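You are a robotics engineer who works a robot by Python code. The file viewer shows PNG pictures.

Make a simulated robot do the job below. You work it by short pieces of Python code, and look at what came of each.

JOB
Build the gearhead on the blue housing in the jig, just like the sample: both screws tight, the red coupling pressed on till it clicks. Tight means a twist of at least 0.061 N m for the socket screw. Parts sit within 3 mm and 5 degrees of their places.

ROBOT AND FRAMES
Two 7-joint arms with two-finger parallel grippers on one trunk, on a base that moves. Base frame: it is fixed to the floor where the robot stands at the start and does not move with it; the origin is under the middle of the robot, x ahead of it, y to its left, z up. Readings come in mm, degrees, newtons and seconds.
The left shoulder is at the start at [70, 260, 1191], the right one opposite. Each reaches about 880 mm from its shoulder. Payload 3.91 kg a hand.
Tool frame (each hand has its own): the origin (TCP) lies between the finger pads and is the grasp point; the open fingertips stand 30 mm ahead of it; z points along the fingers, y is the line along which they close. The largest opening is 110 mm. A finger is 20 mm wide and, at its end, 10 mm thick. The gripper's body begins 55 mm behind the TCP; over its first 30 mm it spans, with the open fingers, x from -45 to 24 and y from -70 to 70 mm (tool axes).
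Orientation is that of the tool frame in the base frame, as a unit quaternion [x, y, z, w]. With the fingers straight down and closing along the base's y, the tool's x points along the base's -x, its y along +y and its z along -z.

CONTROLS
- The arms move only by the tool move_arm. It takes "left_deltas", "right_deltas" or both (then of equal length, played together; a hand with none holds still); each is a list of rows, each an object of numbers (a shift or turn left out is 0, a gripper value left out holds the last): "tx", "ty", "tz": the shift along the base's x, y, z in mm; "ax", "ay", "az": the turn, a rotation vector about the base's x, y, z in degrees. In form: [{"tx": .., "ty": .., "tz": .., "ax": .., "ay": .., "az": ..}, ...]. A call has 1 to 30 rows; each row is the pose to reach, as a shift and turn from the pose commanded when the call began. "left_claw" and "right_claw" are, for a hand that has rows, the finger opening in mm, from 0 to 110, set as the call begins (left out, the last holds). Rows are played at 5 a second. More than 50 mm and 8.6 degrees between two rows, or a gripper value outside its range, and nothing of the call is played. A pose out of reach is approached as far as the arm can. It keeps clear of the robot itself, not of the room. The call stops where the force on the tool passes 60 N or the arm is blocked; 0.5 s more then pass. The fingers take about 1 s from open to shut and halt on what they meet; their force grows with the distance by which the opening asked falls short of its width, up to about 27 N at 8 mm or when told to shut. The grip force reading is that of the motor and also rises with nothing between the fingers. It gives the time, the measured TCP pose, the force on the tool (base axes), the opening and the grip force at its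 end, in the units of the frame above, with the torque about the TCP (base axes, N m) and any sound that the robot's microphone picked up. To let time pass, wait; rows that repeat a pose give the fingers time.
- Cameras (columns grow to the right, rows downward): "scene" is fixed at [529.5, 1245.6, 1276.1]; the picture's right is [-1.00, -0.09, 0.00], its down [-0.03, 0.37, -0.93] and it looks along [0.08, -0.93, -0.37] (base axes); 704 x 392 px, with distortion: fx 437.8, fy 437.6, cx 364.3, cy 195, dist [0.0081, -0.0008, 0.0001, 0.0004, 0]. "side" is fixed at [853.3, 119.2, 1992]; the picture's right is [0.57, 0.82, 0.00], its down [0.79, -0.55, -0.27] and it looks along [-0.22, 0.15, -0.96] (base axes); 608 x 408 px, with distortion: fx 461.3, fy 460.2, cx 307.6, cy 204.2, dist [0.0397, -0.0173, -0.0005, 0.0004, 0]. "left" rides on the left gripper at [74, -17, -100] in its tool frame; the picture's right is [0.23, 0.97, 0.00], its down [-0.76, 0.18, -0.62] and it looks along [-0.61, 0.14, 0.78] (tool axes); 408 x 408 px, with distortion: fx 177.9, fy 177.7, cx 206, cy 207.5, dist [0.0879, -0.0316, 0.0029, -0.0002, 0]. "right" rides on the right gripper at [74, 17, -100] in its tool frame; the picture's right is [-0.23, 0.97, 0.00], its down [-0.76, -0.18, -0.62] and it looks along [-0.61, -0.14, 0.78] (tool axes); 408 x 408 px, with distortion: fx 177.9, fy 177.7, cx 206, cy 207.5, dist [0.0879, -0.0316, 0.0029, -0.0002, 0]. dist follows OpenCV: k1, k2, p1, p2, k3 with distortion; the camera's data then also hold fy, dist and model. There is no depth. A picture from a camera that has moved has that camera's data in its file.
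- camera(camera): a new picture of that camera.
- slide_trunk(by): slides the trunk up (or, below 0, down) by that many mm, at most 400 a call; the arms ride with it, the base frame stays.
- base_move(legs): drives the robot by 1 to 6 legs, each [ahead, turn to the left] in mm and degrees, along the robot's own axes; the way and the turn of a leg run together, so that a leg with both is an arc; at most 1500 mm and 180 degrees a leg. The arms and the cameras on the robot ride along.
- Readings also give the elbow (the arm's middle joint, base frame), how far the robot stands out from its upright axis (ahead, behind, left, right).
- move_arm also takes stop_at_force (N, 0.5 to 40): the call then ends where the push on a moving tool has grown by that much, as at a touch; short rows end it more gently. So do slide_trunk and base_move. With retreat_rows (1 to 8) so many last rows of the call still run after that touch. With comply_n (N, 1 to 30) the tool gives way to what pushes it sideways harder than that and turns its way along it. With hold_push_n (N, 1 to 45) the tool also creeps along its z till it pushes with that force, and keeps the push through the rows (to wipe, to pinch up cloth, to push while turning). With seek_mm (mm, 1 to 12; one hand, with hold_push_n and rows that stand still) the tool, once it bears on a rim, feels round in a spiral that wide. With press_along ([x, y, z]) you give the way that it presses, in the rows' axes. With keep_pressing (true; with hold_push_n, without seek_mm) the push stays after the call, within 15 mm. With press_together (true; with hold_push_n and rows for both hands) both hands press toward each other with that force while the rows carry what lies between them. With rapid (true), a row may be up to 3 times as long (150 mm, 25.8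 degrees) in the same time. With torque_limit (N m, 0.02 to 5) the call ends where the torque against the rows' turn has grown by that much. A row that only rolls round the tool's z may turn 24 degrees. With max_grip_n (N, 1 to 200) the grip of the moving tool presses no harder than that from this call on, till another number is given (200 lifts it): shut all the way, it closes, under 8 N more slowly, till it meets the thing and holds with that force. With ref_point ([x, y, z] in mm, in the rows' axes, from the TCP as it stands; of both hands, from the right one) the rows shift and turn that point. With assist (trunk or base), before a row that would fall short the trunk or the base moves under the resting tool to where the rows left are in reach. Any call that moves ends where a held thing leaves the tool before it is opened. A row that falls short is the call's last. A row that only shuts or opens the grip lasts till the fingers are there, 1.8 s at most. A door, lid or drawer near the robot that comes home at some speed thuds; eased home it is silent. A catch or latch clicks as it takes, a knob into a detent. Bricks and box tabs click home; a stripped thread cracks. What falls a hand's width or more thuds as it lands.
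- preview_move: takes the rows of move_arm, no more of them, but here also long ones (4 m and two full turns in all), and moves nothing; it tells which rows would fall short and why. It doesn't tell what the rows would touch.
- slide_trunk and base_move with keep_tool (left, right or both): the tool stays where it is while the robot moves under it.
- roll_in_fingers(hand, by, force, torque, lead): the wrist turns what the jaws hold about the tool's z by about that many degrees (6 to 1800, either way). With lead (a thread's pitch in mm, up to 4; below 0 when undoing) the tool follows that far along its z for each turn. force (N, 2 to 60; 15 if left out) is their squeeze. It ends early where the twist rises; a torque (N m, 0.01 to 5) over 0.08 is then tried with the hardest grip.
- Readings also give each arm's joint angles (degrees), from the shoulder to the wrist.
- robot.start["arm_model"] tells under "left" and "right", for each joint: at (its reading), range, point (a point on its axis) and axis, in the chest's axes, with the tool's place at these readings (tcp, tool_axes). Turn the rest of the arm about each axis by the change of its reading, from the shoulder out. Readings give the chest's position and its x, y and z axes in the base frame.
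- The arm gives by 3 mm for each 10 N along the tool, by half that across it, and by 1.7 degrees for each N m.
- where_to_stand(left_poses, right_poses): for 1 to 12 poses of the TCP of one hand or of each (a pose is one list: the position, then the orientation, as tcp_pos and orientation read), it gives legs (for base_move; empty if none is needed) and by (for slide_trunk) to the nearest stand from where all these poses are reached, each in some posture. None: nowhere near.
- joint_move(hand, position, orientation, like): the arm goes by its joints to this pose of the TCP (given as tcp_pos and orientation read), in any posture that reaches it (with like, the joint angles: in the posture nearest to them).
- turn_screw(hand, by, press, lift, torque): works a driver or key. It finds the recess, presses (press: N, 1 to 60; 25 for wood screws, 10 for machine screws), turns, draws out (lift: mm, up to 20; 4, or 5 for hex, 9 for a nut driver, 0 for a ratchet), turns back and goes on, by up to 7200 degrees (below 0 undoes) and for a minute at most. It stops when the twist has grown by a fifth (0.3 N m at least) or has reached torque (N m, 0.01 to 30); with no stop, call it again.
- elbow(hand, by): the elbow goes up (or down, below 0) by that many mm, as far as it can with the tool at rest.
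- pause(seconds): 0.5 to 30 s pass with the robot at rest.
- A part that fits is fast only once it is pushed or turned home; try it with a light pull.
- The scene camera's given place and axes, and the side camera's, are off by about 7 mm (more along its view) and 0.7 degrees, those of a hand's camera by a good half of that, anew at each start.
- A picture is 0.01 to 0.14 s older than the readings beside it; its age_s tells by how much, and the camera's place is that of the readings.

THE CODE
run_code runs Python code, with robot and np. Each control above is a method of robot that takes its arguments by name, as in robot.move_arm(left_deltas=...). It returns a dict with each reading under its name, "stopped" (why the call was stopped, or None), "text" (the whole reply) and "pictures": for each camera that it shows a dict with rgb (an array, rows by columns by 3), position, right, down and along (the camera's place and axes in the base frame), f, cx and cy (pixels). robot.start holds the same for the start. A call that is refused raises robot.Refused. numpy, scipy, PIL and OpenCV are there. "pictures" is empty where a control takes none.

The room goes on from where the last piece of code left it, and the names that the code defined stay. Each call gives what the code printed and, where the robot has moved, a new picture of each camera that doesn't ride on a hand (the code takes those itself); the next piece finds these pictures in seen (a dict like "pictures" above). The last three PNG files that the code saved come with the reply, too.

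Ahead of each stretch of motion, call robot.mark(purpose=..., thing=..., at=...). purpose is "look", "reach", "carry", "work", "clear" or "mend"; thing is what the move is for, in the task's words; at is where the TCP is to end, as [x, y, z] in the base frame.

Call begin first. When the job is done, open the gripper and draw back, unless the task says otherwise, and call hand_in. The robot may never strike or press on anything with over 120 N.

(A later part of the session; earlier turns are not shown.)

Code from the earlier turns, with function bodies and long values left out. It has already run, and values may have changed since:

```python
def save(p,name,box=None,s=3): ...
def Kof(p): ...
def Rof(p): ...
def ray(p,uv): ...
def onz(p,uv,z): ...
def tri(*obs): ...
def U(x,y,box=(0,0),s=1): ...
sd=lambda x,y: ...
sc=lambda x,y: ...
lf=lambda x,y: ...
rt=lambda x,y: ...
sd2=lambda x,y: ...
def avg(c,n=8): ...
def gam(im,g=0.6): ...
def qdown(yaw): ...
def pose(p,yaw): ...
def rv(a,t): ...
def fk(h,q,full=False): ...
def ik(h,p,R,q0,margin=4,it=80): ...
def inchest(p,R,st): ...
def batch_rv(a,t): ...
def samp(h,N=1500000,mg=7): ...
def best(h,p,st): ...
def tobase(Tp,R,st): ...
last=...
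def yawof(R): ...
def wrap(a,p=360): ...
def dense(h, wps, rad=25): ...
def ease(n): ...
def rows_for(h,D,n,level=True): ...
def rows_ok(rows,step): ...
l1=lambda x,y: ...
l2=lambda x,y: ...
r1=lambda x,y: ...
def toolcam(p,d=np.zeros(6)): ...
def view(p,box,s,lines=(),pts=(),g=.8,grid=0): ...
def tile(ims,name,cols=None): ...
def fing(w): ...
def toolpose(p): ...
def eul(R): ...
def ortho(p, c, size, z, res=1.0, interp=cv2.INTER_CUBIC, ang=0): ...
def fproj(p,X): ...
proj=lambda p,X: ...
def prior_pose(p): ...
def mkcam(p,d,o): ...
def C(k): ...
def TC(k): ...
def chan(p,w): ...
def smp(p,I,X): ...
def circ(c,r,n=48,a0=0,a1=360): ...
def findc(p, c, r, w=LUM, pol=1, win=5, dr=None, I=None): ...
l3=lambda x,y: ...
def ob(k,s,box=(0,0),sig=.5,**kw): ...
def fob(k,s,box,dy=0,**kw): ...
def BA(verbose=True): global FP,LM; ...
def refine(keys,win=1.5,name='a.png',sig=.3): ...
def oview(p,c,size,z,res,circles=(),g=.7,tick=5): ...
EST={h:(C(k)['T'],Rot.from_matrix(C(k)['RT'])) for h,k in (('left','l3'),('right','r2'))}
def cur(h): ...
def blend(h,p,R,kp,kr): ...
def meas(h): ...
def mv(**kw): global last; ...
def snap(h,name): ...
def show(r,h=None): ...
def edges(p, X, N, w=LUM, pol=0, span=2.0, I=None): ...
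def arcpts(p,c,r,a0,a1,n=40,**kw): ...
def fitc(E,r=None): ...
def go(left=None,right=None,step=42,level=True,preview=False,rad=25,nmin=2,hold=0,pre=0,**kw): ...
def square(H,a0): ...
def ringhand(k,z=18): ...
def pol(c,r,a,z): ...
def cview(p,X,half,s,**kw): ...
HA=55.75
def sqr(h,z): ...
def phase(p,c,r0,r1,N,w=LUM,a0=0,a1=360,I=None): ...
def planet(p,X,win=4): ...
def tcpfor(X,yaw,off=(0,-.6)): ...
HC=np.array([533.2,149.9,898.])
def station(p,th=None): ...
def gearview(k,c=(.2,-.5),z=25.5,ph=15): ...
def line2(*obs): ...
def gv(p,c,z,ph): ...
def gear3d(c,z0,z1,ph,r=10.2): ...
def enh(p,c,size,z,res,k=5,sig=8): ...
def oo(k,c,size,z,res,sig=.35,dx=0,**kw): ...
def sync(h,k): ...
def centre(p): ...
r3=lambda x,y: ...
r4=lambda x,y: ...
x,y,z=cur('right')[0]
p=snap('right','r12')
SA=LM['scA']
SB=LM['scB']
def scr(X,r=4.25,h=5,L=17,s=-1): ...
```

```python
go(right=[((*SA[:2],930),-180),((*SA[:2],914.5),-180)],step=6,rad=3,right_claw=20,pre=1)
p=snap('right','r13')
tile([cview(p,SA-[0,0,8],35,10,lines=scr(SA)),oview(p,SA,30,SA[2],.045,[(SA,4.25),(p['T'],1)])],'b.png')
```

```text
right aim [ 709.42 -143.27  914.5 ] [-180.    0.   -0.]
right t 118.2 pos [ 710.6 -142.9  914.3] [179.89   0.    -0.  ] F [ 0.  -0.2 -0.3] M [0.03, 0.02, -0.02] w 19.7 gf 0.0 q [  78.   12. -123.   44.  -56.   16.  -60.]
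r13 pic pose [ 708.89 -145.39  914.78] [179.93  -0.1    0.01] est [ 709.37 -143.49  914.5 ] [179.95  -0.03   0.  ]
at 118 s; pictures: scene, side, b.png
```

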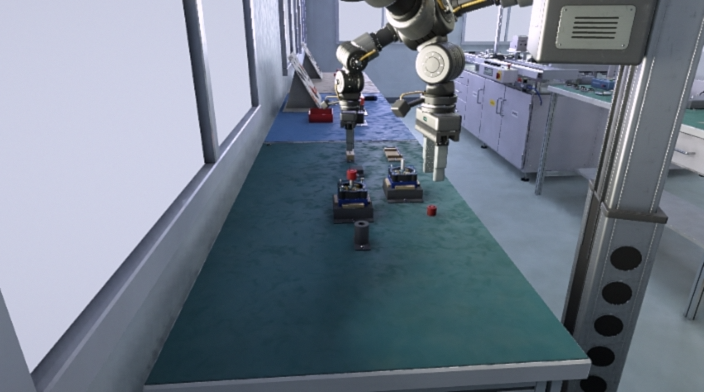

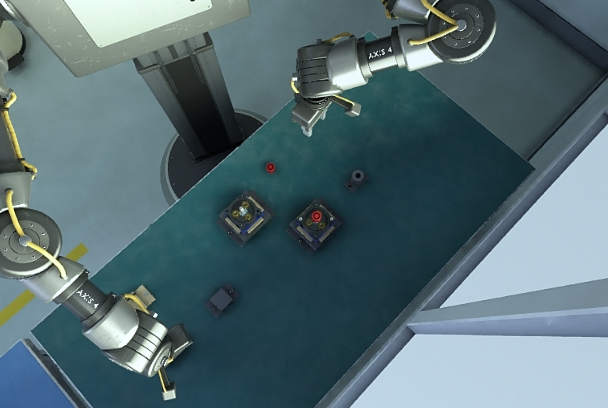

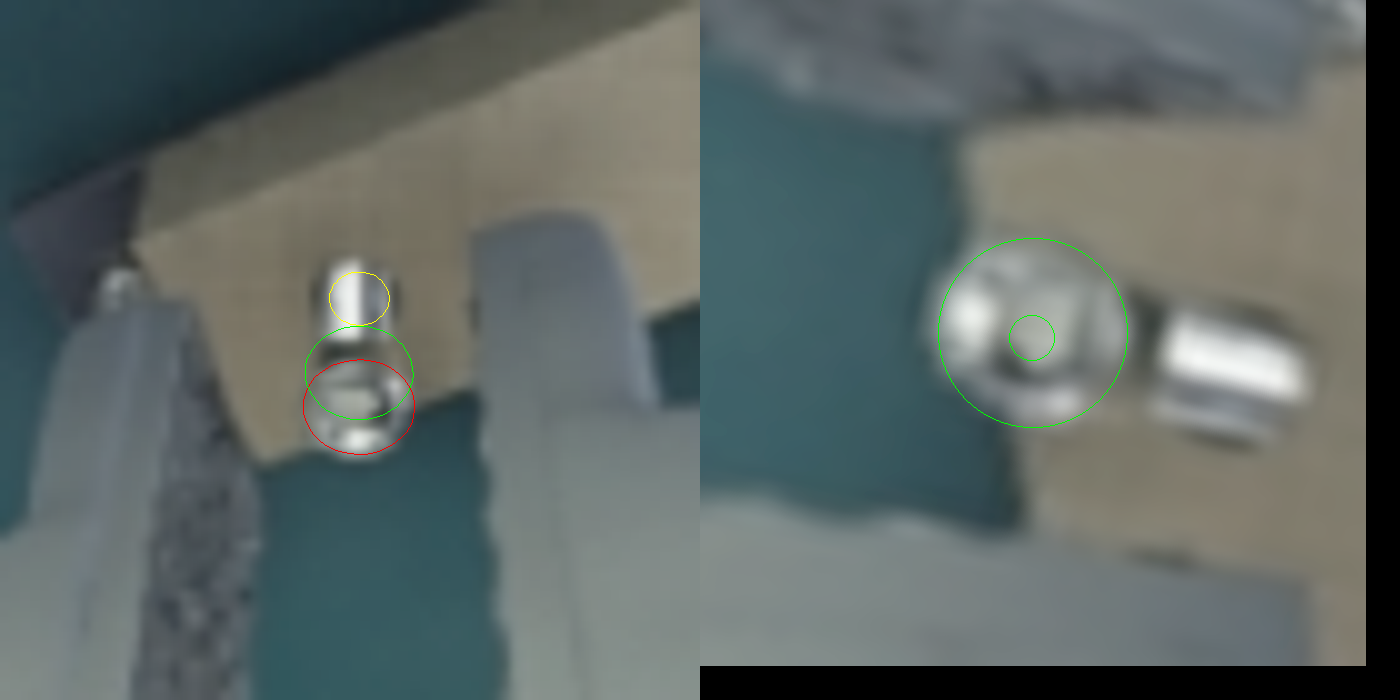

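```python
mv(right_deltas=[{'tz':0.}]*2,right_claw=0)
p=snap('right','r14');assert 5<last['right_grip_width']<9.5
x,y,z=cur('right')[0];NE=np.array([553.85,180.45,923.]);SW=np.array([512.65,119.8,923.])
robot.mark(purpose='carry',thing='socket screw',at=[553.9,180.5,958])
go(right=[((x,y,960),-180),((660,-40,1005),-180),((*NE[:2],1005),-180),((*NE[:2],990),-180)],rad=20,step=36,hold=1)
p=snap('right','r15');centre(p)
L_=scr(np.array([0,0,25.2]),s=1,L=35)
tile([view(TC(k),(170,140,240,220),9,L_) for k in ('r14','r15')]+[oview(p,NE,30,918,.05,[(NE,2.6)])],'b.png')
```

```text
right aim [ 709.37 -143.49  914.5 ] [179.95  -0.03   0.  ]
right t 119.2 pos [ 710.8 -142.9  914.1] [179.89   0.    -0.11] F [-1.2  0.   0.3] M [-0.04, -0.04, -0.03] w 7.1 gf 26.5 q [  78.   12. -123.   44.  -56.   16.  -60.]
   >> left_mean force: [0.47, 0.06, 0.03]
   >> right_mean force: [0.04, 0.17, 0.03]
r14 pic pose [ 709.09 -145.42  914.57] [179.92  -0.1   -0.01] est [ 709.42 -143.63  914.4 ] [179.93  -0.04  -0.03]
right aim [553.85 180.45 990.  ] [-180.    0.   -0.]
right t 122.6 pos [552.4 180.3 990.5] [179.89   0.    -0.11] F [ 0.4 -0.6 -0.9] M [0.01, -0.02, 0.02] w 7.1 gf 26.8 q [  85.   -8. -112.   90.  -68.   -5.   -2.]
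r15 pic pose [553.7  179.39 990.99] [179.97   0.06   0.03] est [553.24 180.44 990.41] [179.95   0.02  -0.03]
centre [532.7  149.58 918.  ] [36.72 36.72] [56.13 56.13] [np.float64(2.8), np.float64(2.7)]
at 123 s; pictures: scene, side, b.png
```

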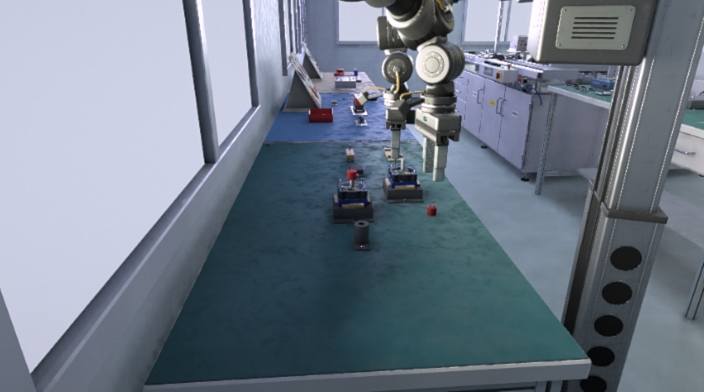

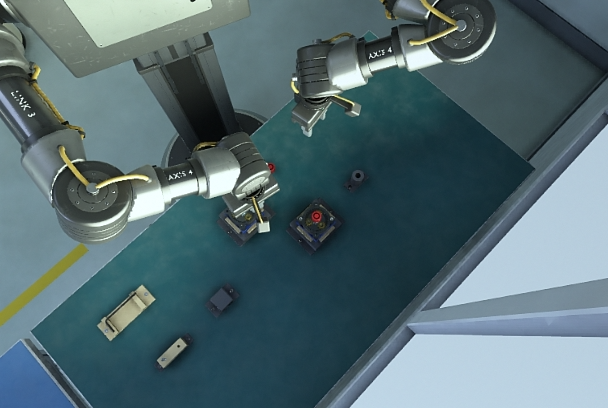

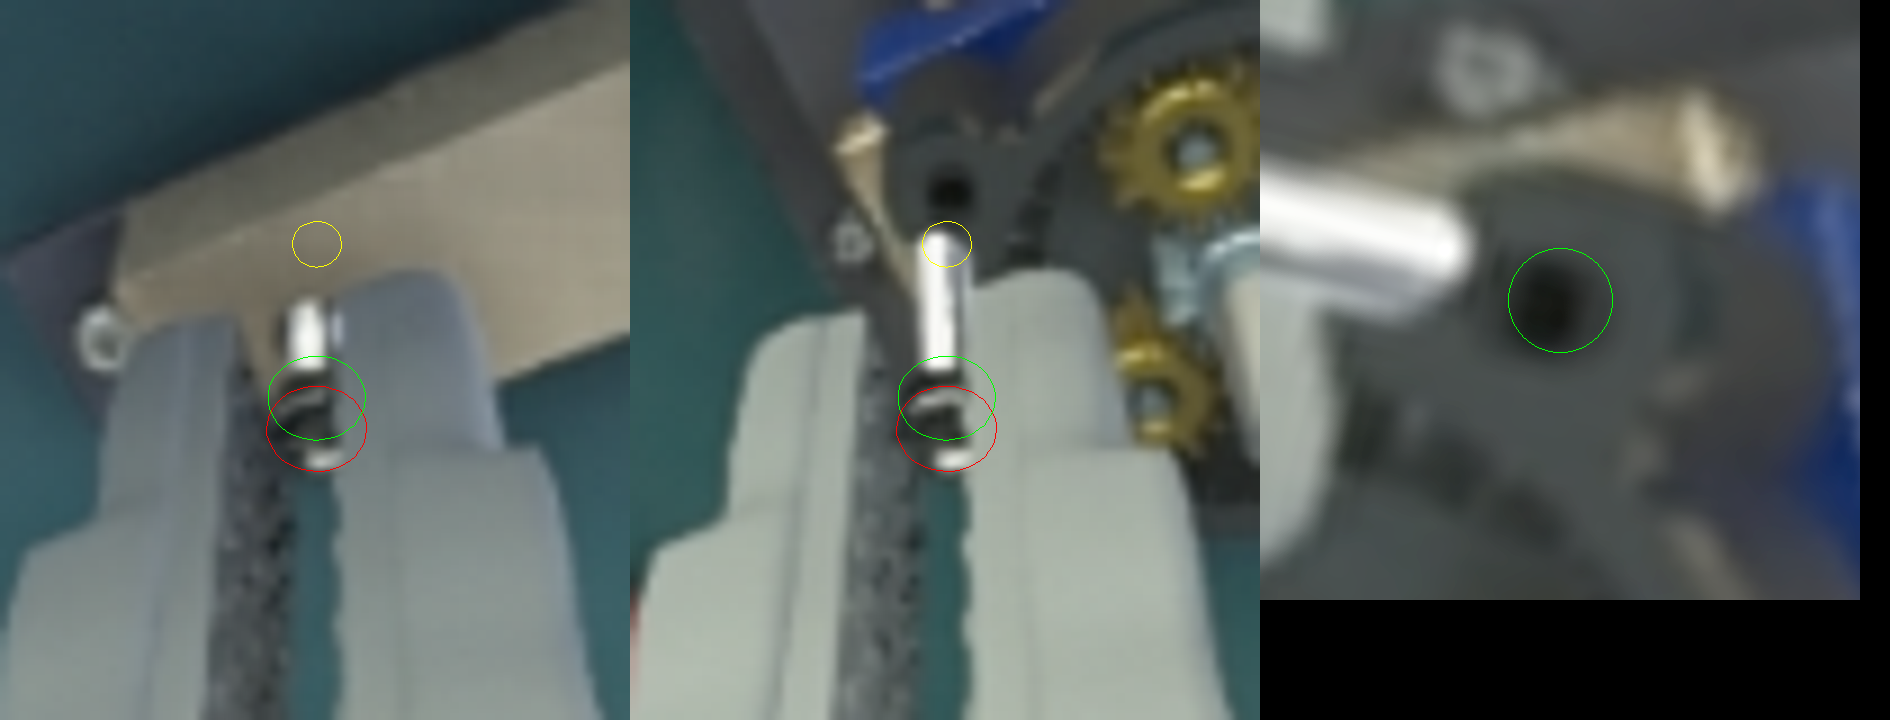

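```python
go(right=[((553.2,180.2,985),-180)],step=3)
p=snap('right','r16');c=centre(p);Hh=findc(p,np.r_[NE[:2],918],2.3,win=2.5)[0];print(Hh)
T2=tcpfor(Hh,-180,(-.15,-.2));print(T2)
assert np.linalg.norm(T2-cur('right')[0][:2])<2
go(right=[((*T2,984.3),-180),((*T2,956),-180)],step=3.5,rad=.4,stop_at_force=3)
q=snap('right','r17');centre(q)
tile([view(TC(k),(170,140,240,220),9,L_) for k in ('r16','r17')]+[oview(p,NE,30,918,.05,[(Hh,2.6)])],'b.png')
```

```text
right aim [553.2 180.2 985. ] [-180.    0.   -0.]
right t 123.2 pos [552.7 181.3 985.5] [179.89   0.    -0.  ] F [ 0.2  0.  -0.3] M [-0.03, -0.01, -0.02] w 7.1 gf 26.9 q [  84.   -9. -113.   89.  -68.   -6.   -2.]
r16 pic pose [553.37 180.67 985.6 ] [179.92  -0.08   0.04] est [553.12 180.85 985.19] [179.95  -0.02   0.01]
centre [532.88 149.69 918.  ] [36.7 36.7] [56.82 56.82] [np.float64(3.9), np.float64(2.7)]
[552.97 180.41 918.  ]
[553.12 180.21]
right aim [553.12 180.21 956.  ] [180.   0.  -0.]
right t 126.4 pos [554.6 180.4 955.5] [179.89   0.    -0.11] F [ 0.  -0.4  0.5] M [-0.01, 0.02, 0.02] w 7.1 gf 27.0 q [  81.   -9. -115.   85.  -66.   -7.   -5.]
   >> stopped in row 12 (right hand): the force on the tool changed by as much as was asked; the commanded pose now lies on the row's line, as far along as the tool got
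STOPPED stopped in row 12 (right hand): the force on the tool changed by as much as was asked; the commanded pose now lies on the row's line, as far along as the tool got
r17 pic pose [555.34 179.03 957.08] [179.96  -0.01  -0.02] est [554.76 180.35 955.91] [179.91  -0.    -0.08]
centre [532.66 149.28 918.  ] [35.66 35.66] [56.43 56.43] [np.float64(2.1), np.float64(2.6)]
at 126 s; pictures: scene, side, b.png
```

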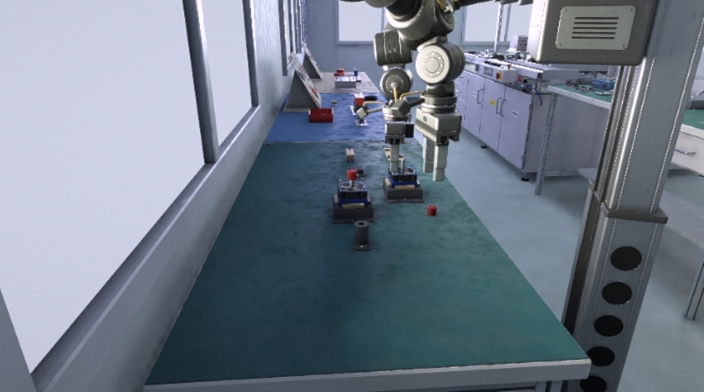

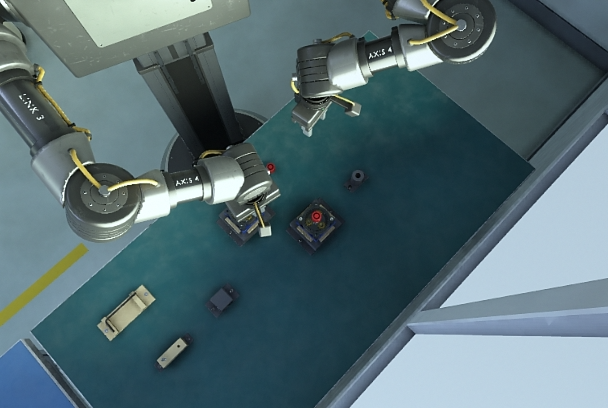

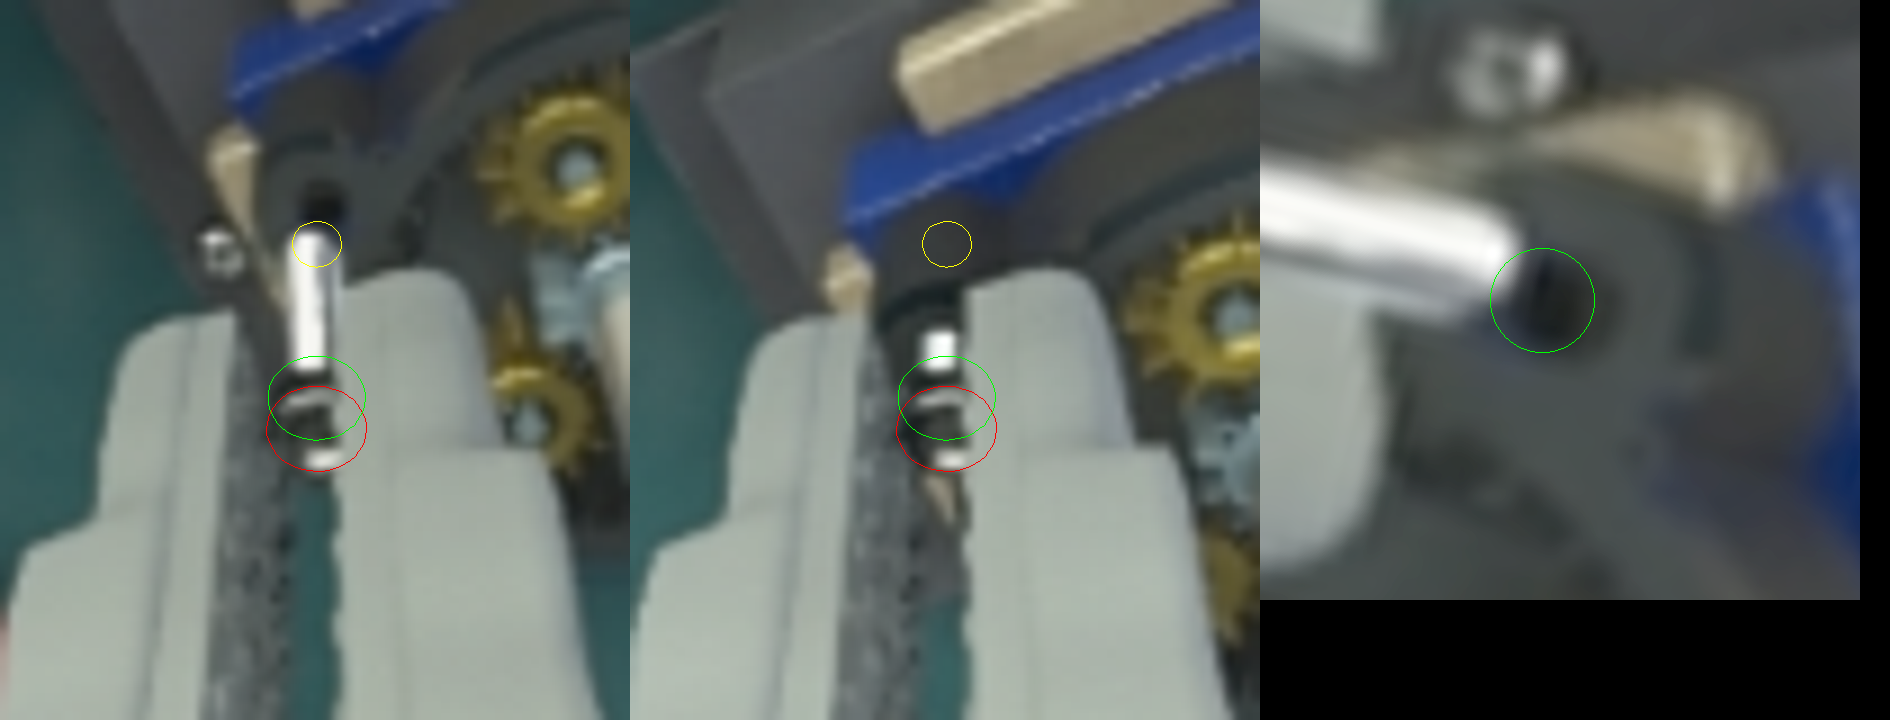

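```python
def roll(h,**kw):
    global last
    last=robot.roll_in_fingers(hand=h,**kw);p_,R_=meas(h);EST[h]=(p_,R_);show(last,h);return last
robot.mark(purpose='work',thing='socket screw',at=[553.9,180.4,954])
roll('right',by=360,lead=0.8,force=15)
q=snap('right','r18');centre(q)
tile([view(TC(k),(160,130,250,230),8,L_) for k in ('r17','r18')],'b.png')
```

```text
right t 143.1 pos [553.6 179.4 955.2] [179.43  -0.23  -0.  ] F [ 0.2 -0.5  0.2] M [0.04, -0.01, 0.01] w 14.6 gf 0.0 q [  80.   -9. -113.   85.  -68.   -9.   -6.]
   >> left_mean force: [-0.04, 0.14, 0.25]
   >> right_mean force: [0.41, -0.32, 0.24]
   >> fingers rolled: 360.0
   >> strokes: 4
r18 pic pose [553.98 179.24 954.32] [179.55  -0.37  -0.03] est [553.65 179.71 954.88] [179.46  -0.27  -0.01]
centre [531.38 147.84 918.  ] [34.22 34.22] [56.71 56.71] [np.float64(4.5), np.float64(2.6)]
at 143 s; pictures: scene, side, b.png
```

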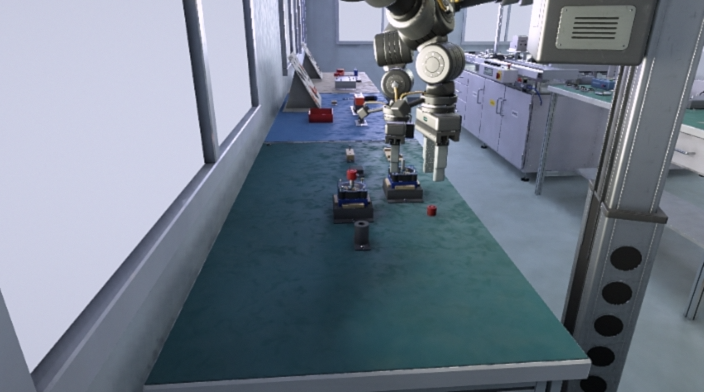

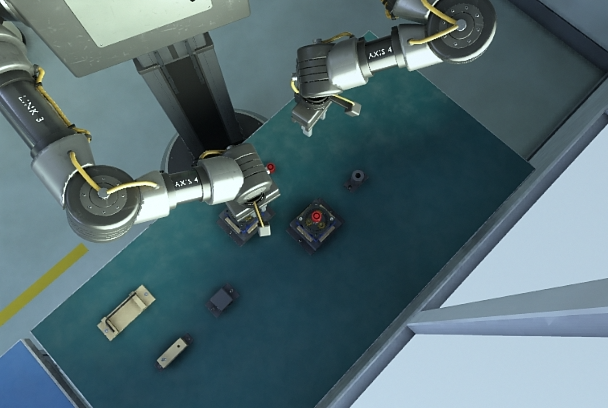

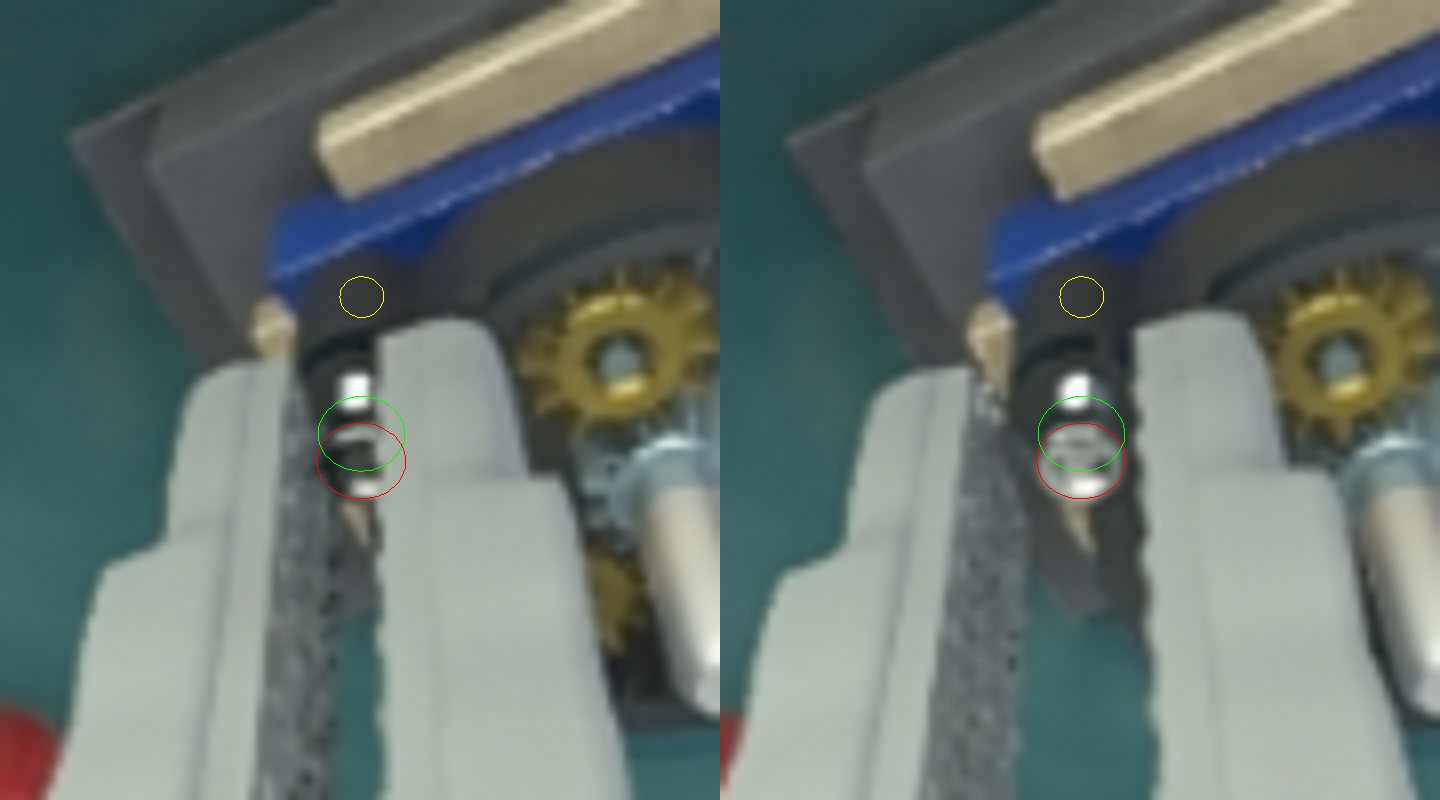

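```python
roll('right',by=1440,lead=0.7,force=15,torque=0.11)
q=snap('right','r19')
tile([view(TC(k),(160,130,250,230),8,L_) for k in ('r18','r19')],'b.png')
```

```text
right t 211.3 pos [552.9 179.5 951.6] [167.48  -0.65  -0.42] F [ 0.5 -0.5 -0.3] M [0.04, 0.01, -0.01] w 33.9 gf 0.1 q [  81.  -10. -117.   86.  -65.   -7.    8.]
   >> left_mean force: [0.07, -0.1, 0.1]
   >> right_mean force: [0.05, 0.09, 0.32]
   >> fingers rolled: 1420.0
   >> strokes: 12
   >> stopped: the twist at the wrist rose to the torque asked for
STOPPED the twist at the wrist rose to the torque asked for
r19 pic pose [554.2  178.22 953.02] [167.48  -0.72  -0.41] est [553.23 179.48 951.97] [167.48  -0.67  -0.41]
at 211 s; pictures: scene, side, b.png
```

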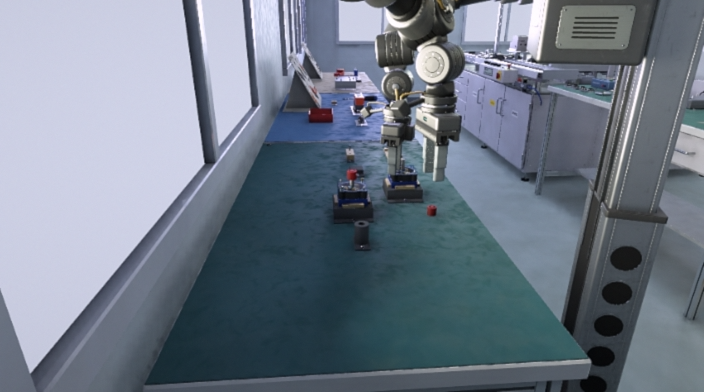

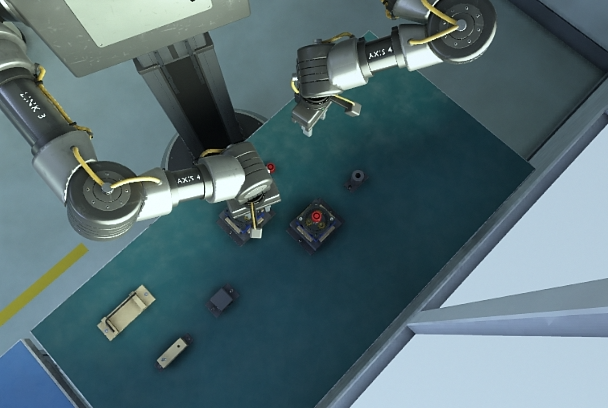

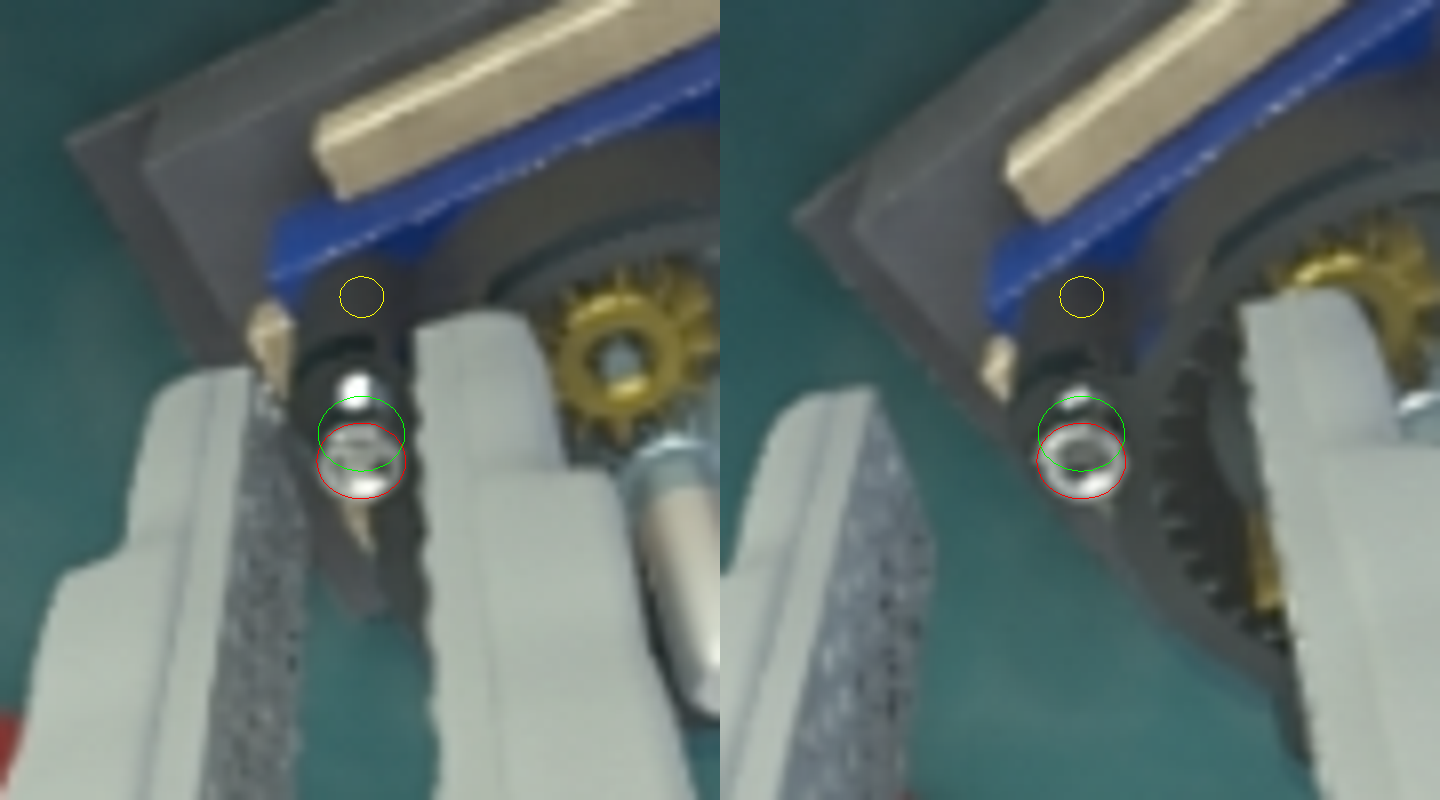

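```python
def cv_uv(k,X,half,s,xy):
    u,v=proj(C(k),X)[0].round().astype(int);return C(k),U(*xy,(u-half,v-half),s)
print('sample head',tri((C('l3'),U(585,445,(230,150),7)),(C('l6'),U(719,49,(0,0),3)),(C('l1'),U(1279-840,503,(0,55),8))))
print('ours',onz(q,U(1080-720,460,(160,130),8),926.6))
mv(right_deltas=[{'tz':.4}]*2,right_claw=0,max_grip_n=200)
mv(right_deltas=[{'az':-a} for a in (1.5,3,4.5,6,7.5,9,9,9)],torque_limit=0.17)
Ms=[last['right_wrist_torque'][2]]
for i in range(3):
    last=robot.pause(seconds=.5);Ms.append(last['right_wrist_torque'][2])
print(Ms);show(last,'right')
```

```text
sample head (array([670.12, 314.06, 927.11]), array([0.32, 0.16, 0.44]))
ours [553.68 179.37 926.6 ]
right aim [553.23 179.48 952.37] [167.48  -0.67  -0.41]
right t 212.3 pos [552.9 179.4 951.8] [167.48  -0.65  -0.42] F [0.  0.9 0.6] M [-0.02, 0.01, 0.03] w 6.9 gf 26.9 q [  81.  -10. -117.   86.  -65.   -7.    8.]
right aim [553.17 179.46 952.25] [158.48  -0.59  -0.51]
right t 214.4 pos [553.  179.1 951.8] [158.68  -0.48  -0.56] F [-0.1 -0.1 -0.2] M [0.02, -0.02, 0.02] w 7.1 gf 26.9 q [  80.   -9. -115.   85.  -66.   -8.   16.]
   >> left_mean force: [-0.18, 0.06, -0.02]
   >> right_mean force: [-0.69, -0.4, 0.15]
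[0.02, 0.0, -0.01, 0.03]
right t 215.9 pos [553.  179.1 951.8] [158.68  -0.48  -0.56] F [-0.4 -0.2  0.5] M [0.0, 0.03, 0.03] w 7.1 gf 26.7 q [  80.   -9. -115.   85.  -66.   -8.   16.]
   >> left_mean force: [0.39, 0.17, 0.09]
   >> right_mean force: [-0.26, -0.93, 0.53]
at 216 s; pictures: scene, side
```

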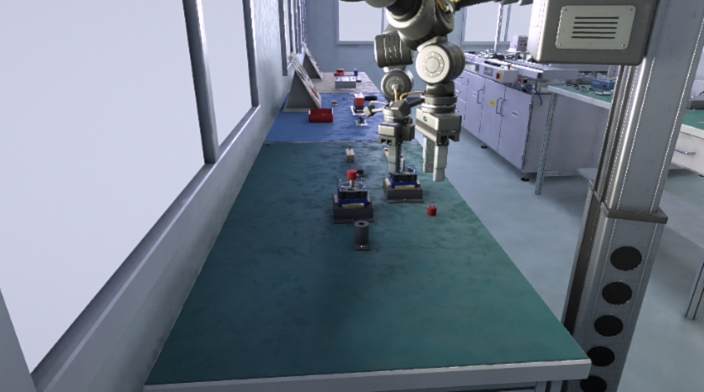

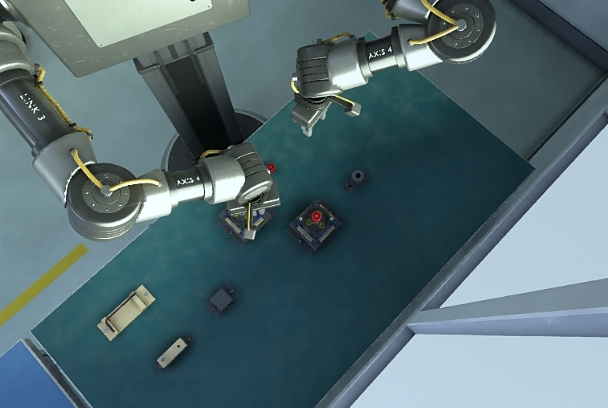

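```python
snap('right','r20')
mv(right_deltas=[{'az':-a} for a in np.arange(4,41,4.)],torque_limit=0.09)
snap('right','r21')
Ms=[last['right_wrist_torque'][2]]
for i in range(2):
    last=robot.pause(seconds=.5);Ms.append(last['right_wrist_torque'][2])
print(Ms)
tile([view(TC(k),(185,165,225,205),15) for k in ('r19','r20','r21')],'b.png')
```

```text
r20 pic pose [553.51 177.19 953.03] [158.72  -0.51  -0.57] est [553.18 179.09 952.36] [158.59  -0.54  -0.54]
right aim [553.18 179.09 952.36] [118.6   -0.07  -0.76]
right t 219.1 pos [552.6 179.  951.8] [118.66  -0.1   -0.73] F [-0.1 -2.7  0.8] M [-0.02, 0.05, 0.0] w 6.9 gf 27.0 q [  76.   -8. -108.   83.  -73.  -12.   52.]
r21 pic pose [553.57 179.15 953.46] [118.52  -0.09  -0.79] est [553.16 179.45 952.55] [118.59  -0.08  -0.76]
[0.0, 0.02, 0.0]
at 220 s; pictures: scene, side, b.png
```

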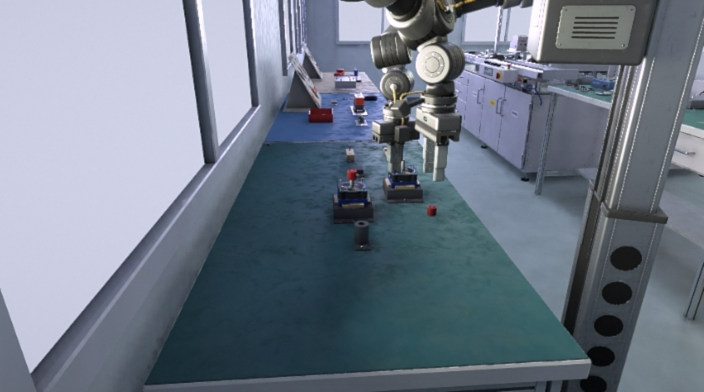

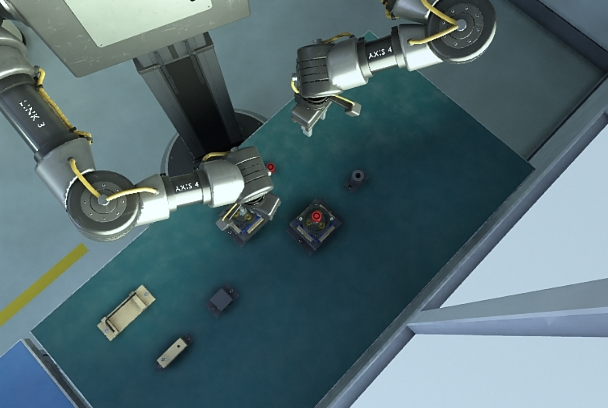

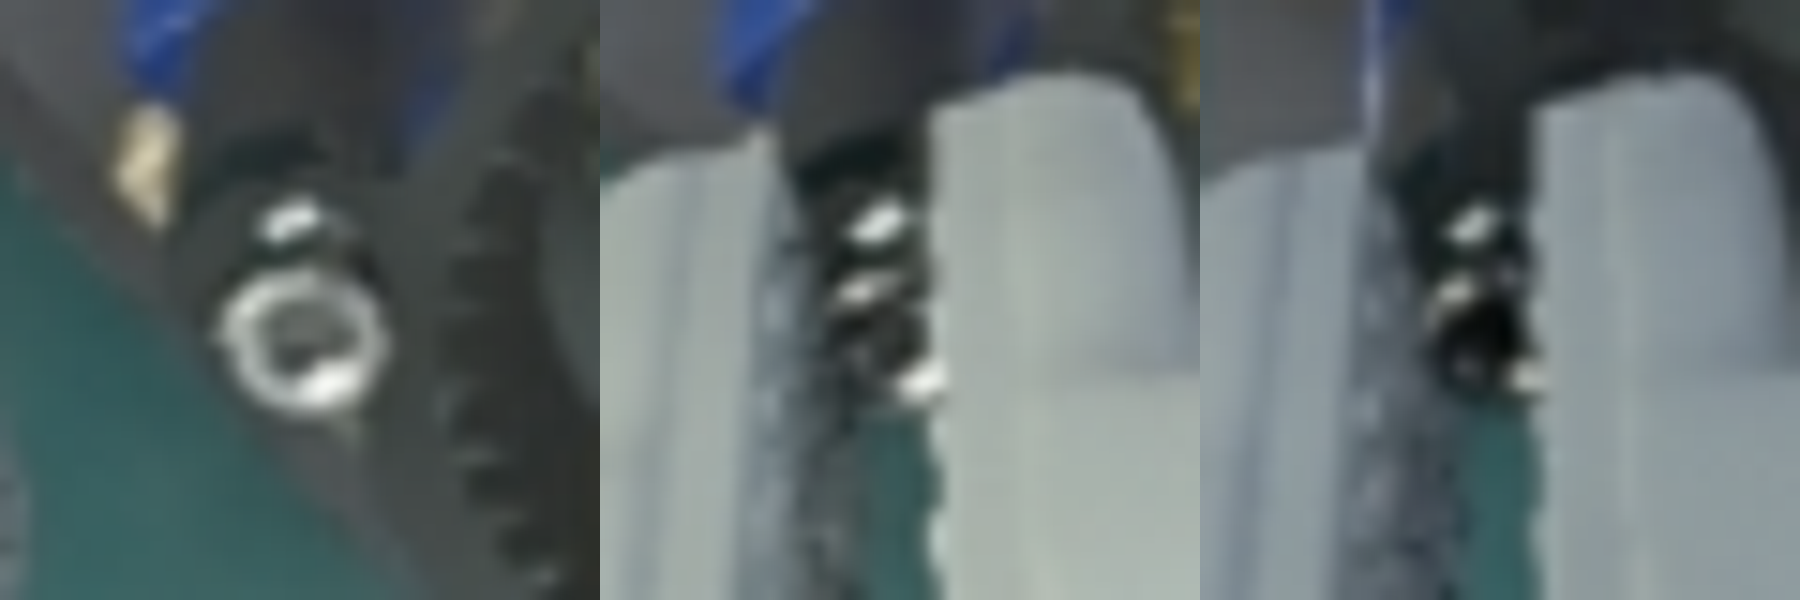

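```python
mv(right_deltas=[{'az':-a,'ty':-.3} for a in np.arange(8,49,8.)],torque_limit=0.04)
print(last['text'])
snap('right','r22')
tile([view(TC(k),(185,165,225,205),15) for k in ('r21','r22')],'b.png')
```

```text
right aim [553.16 179.15 952.55] [70.59  0.51 -0.57]
right t 220.9 pos [553.5 179.  952.5] [115.42  -0.34  -0.76] F [0.1 0.7 0.7] M [0.0, 0.02, -0.07] w 6.8 gf 26.6 q [  77.   -8. -110.   84.  -72.  -11.   57.]
   >> stopped in row 2 (right hand): the torque grew by the amount asked; the commanded pose is now the measured one
STOPPED stopped in row 2 (right hand): the torque grew by the amount asked; the commanded pose is now the measured one
time: 220.9
left_tcp_pos: [469.1, 398.9, 1019.5]
left_orientation: [0.985, 0.171, -0.001, 0.002]
left_ft_force: [1.2, 0.8, 0.5]
left_wrist_torque: [-0.02, -0.01, 0.01]
left_grip_width: 43.7
left_gripper_force: 0.1
left_joint angles: [89.1, 31.3, -123.6, 142.9, -68.2, -27.1, 46.6]
left_elbow: [608.6, 570.0, 1368.1]
right_tcp_pos: [553.5, 179.0, 952.5]
right_orientation: [0.845, -0.534, 0.006, 0.004]
right_ft_force: [0.1, 0.7, 0.7]
right_wrist_torque: [0.0, 0.02, -0.07]
right_grip_width: 6.8
right_gripper_force: 26.6
right_joint angles: [77.1, -8.3, -109.6, 83.7, -71.8, -11.1, 56.6]
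right_elbow: [520.1, -35.4, 1297.5]
right joints allow a turn about the tool's z of: [120.0, -250.0]
trunk travel left (down, up): [-902.0, 38.0]
robot x, y, heading: [131.5, 215.3, -10.7]
stands out: [494.0, 284.0, 513.0, 324.0]
chest position: [130.3, 218.6, 1392.3]
chest axes: [[0.9831, -0.1829, 0.0001], [0.1829, 0.9831, -0.0001], [0.0, 0.0001, 1.0]]
stopped in row 2 (right hand): the torque grew by the amount asked; the commanded pose is now the measured one
r22 pic pose [552.4  179.68 952.69] [115.25  -0.22  -0.74] est [553.11 179.56 952.5 ] [115.37  -0.3   -0.75]
at 221 s; pictures: scene, side, b.png
```

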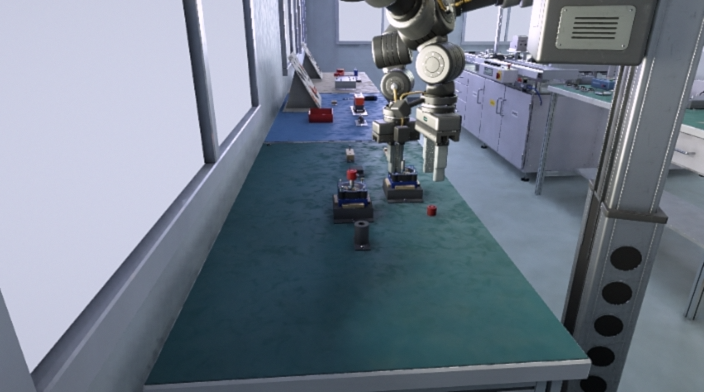

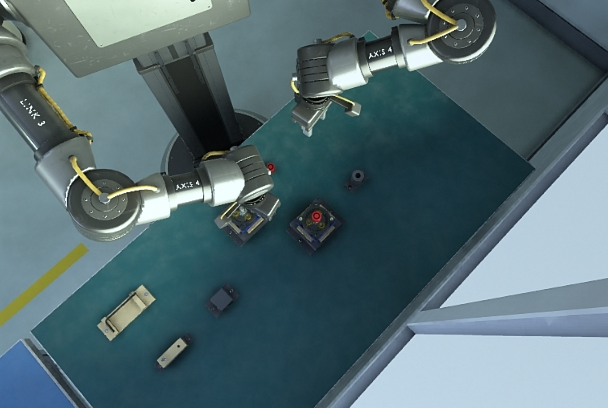

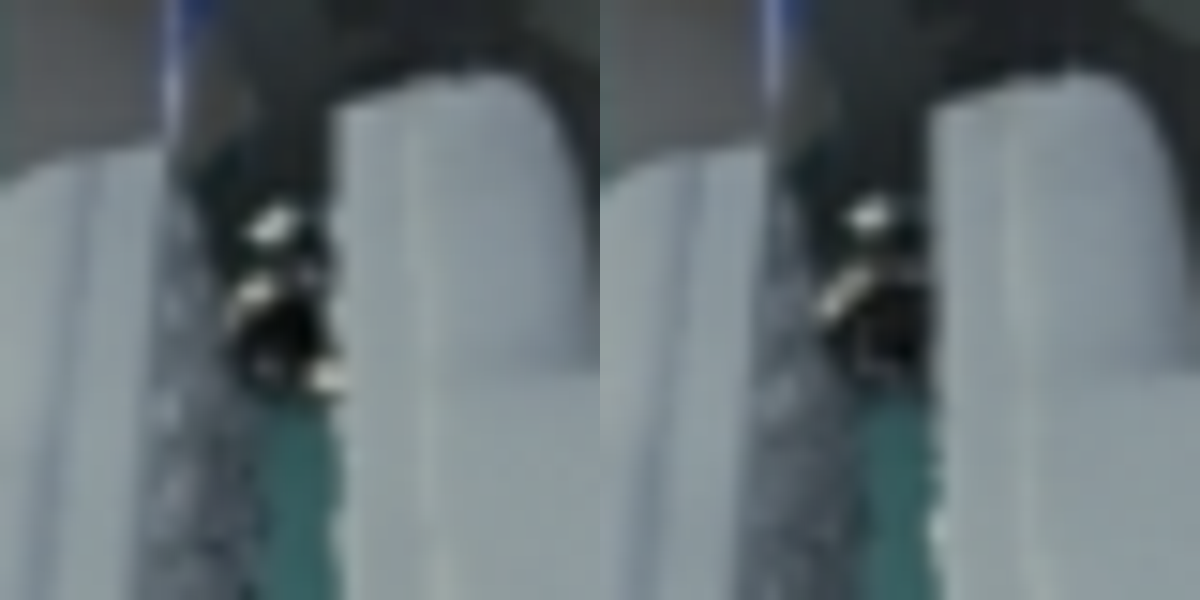

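```python
roll('right',by=120,lead=0.3,force=27,torque=0.11)
q=snap('right','r23')
tile([view(TC(k),(185,165,225,205),15) for k in ('r19','r23')]+[oview(C('r19'),(553.7,179.4),16,926.6,.027),oview(q,(553.7,179.4),16,926.6,.027)],'b.png',2)
```

```text
right t 234.6 pos [553.9 178.6 953. ] [55.54  0.19 -0.88] F [ 0.3 -0.7 -0.3] M [0.05, -0.02, 0.01] w 13.9 gf 0.1 q [ 69.  -6. -96.  80. -84. -20. 110.]
   >> left_mean force: [0.15, -0.2, -0.28]
   >> right_mean force: [0.12, -0.14, 0.06]
   >> fingers rolled: 120.0
   >> strokes: 3
r23 pic pose [554.99 179.14 952.98] [55.55  0.34 -0.89] est [554.17 179.12 952.93] [55.54  0.23 -0.88]
at 235 s; pictures: scene, side, b.png
```

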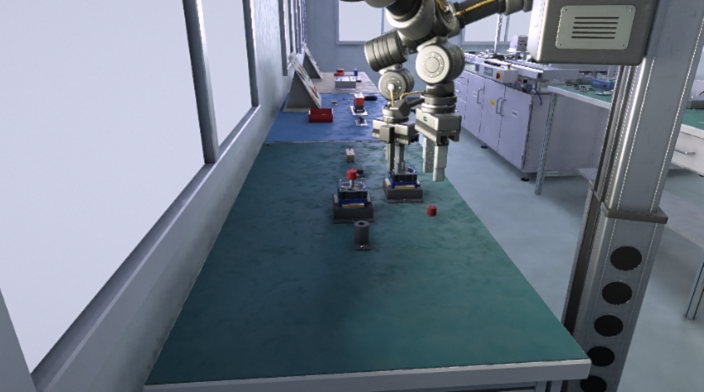

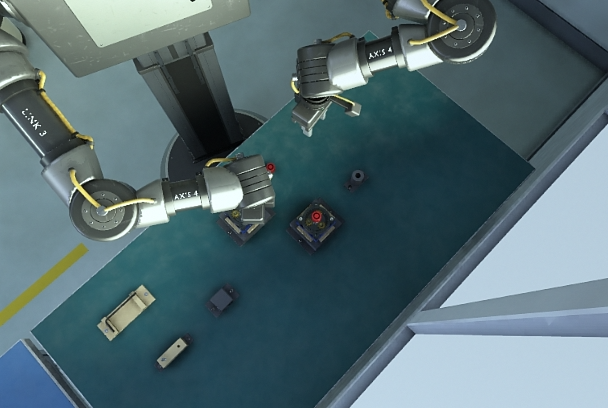

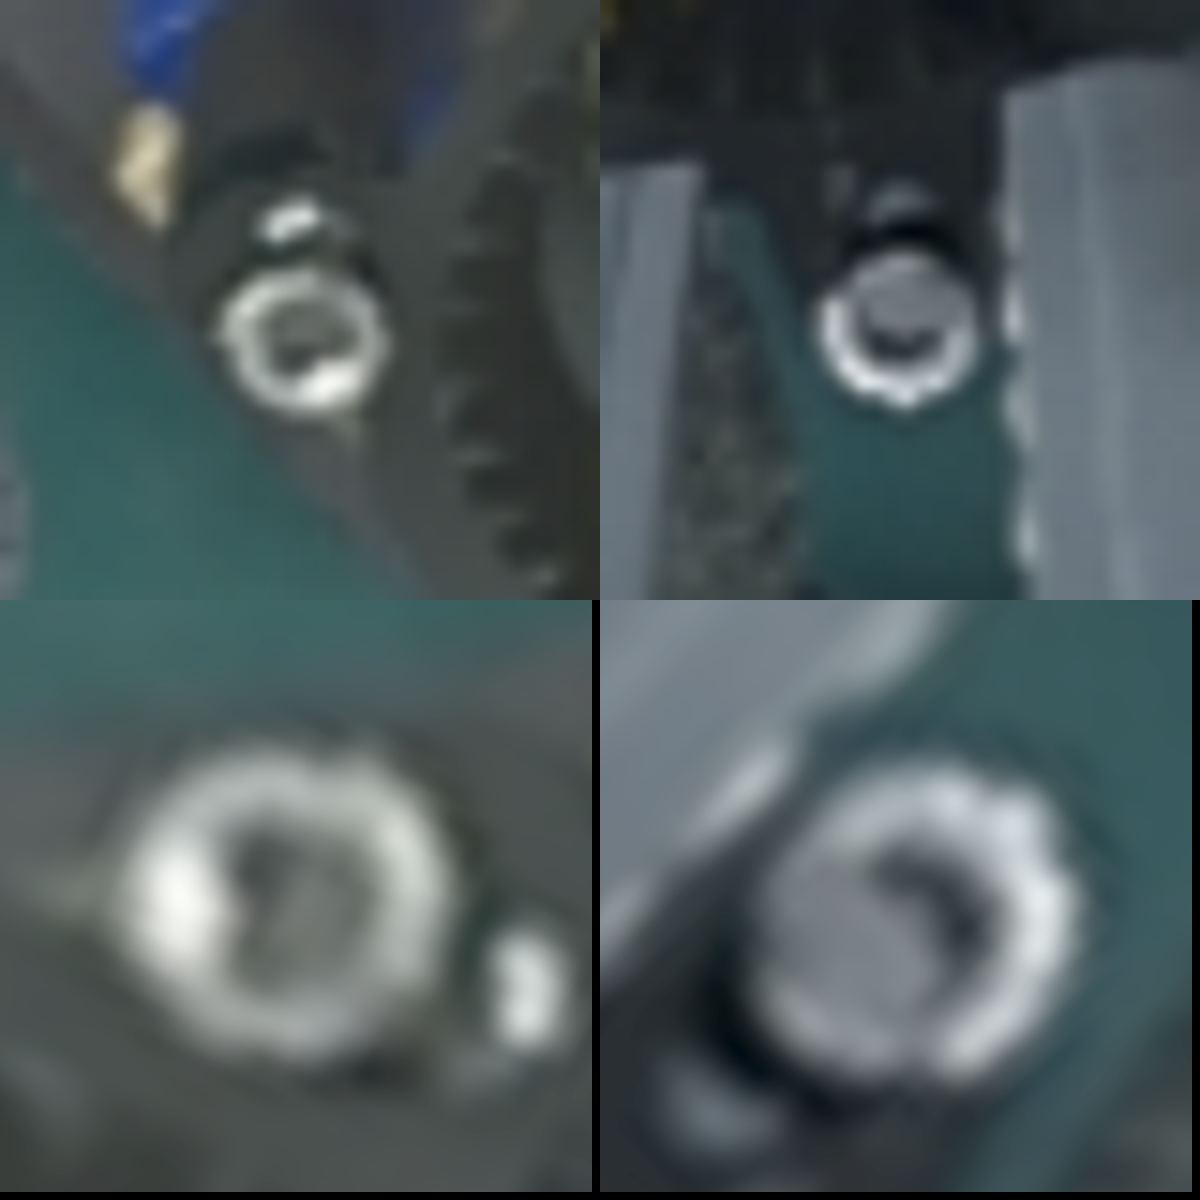

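```python
go(right=[((553.9,179.3,952.7),175)],torque_limit=0.04)
q=snap('right','r24')
tile([view(TC(k),(185,165,225,205),15) for k in ('r19','r24')]+[oview(C('r19'),(553.7,179.4),16,926.6,.027),oview(q,(553.7,179.4),16,926.6,.027)],'b.png',2)
```

```text
right aim [553.9 179.3 952.7] [175.   0.  -0.]
right t 239.1 pos [553.9 178.5 953.1] [175.41  -0.     0.11] F [-0.3 -0.4  0.1] M [0.01, 0.02, 0.0] w 13.9 gf 0.0 q [  84.  -11. -120.   86.  -60.   -4.    2.]
r24 pic pose [554.83 178.89 952.41] [175.35  -0.06  -0.03] est [554.12 179.42 952.61] [175.19  -0.02   0.01]
at 239 s; pictures: scene, side, b.png
```

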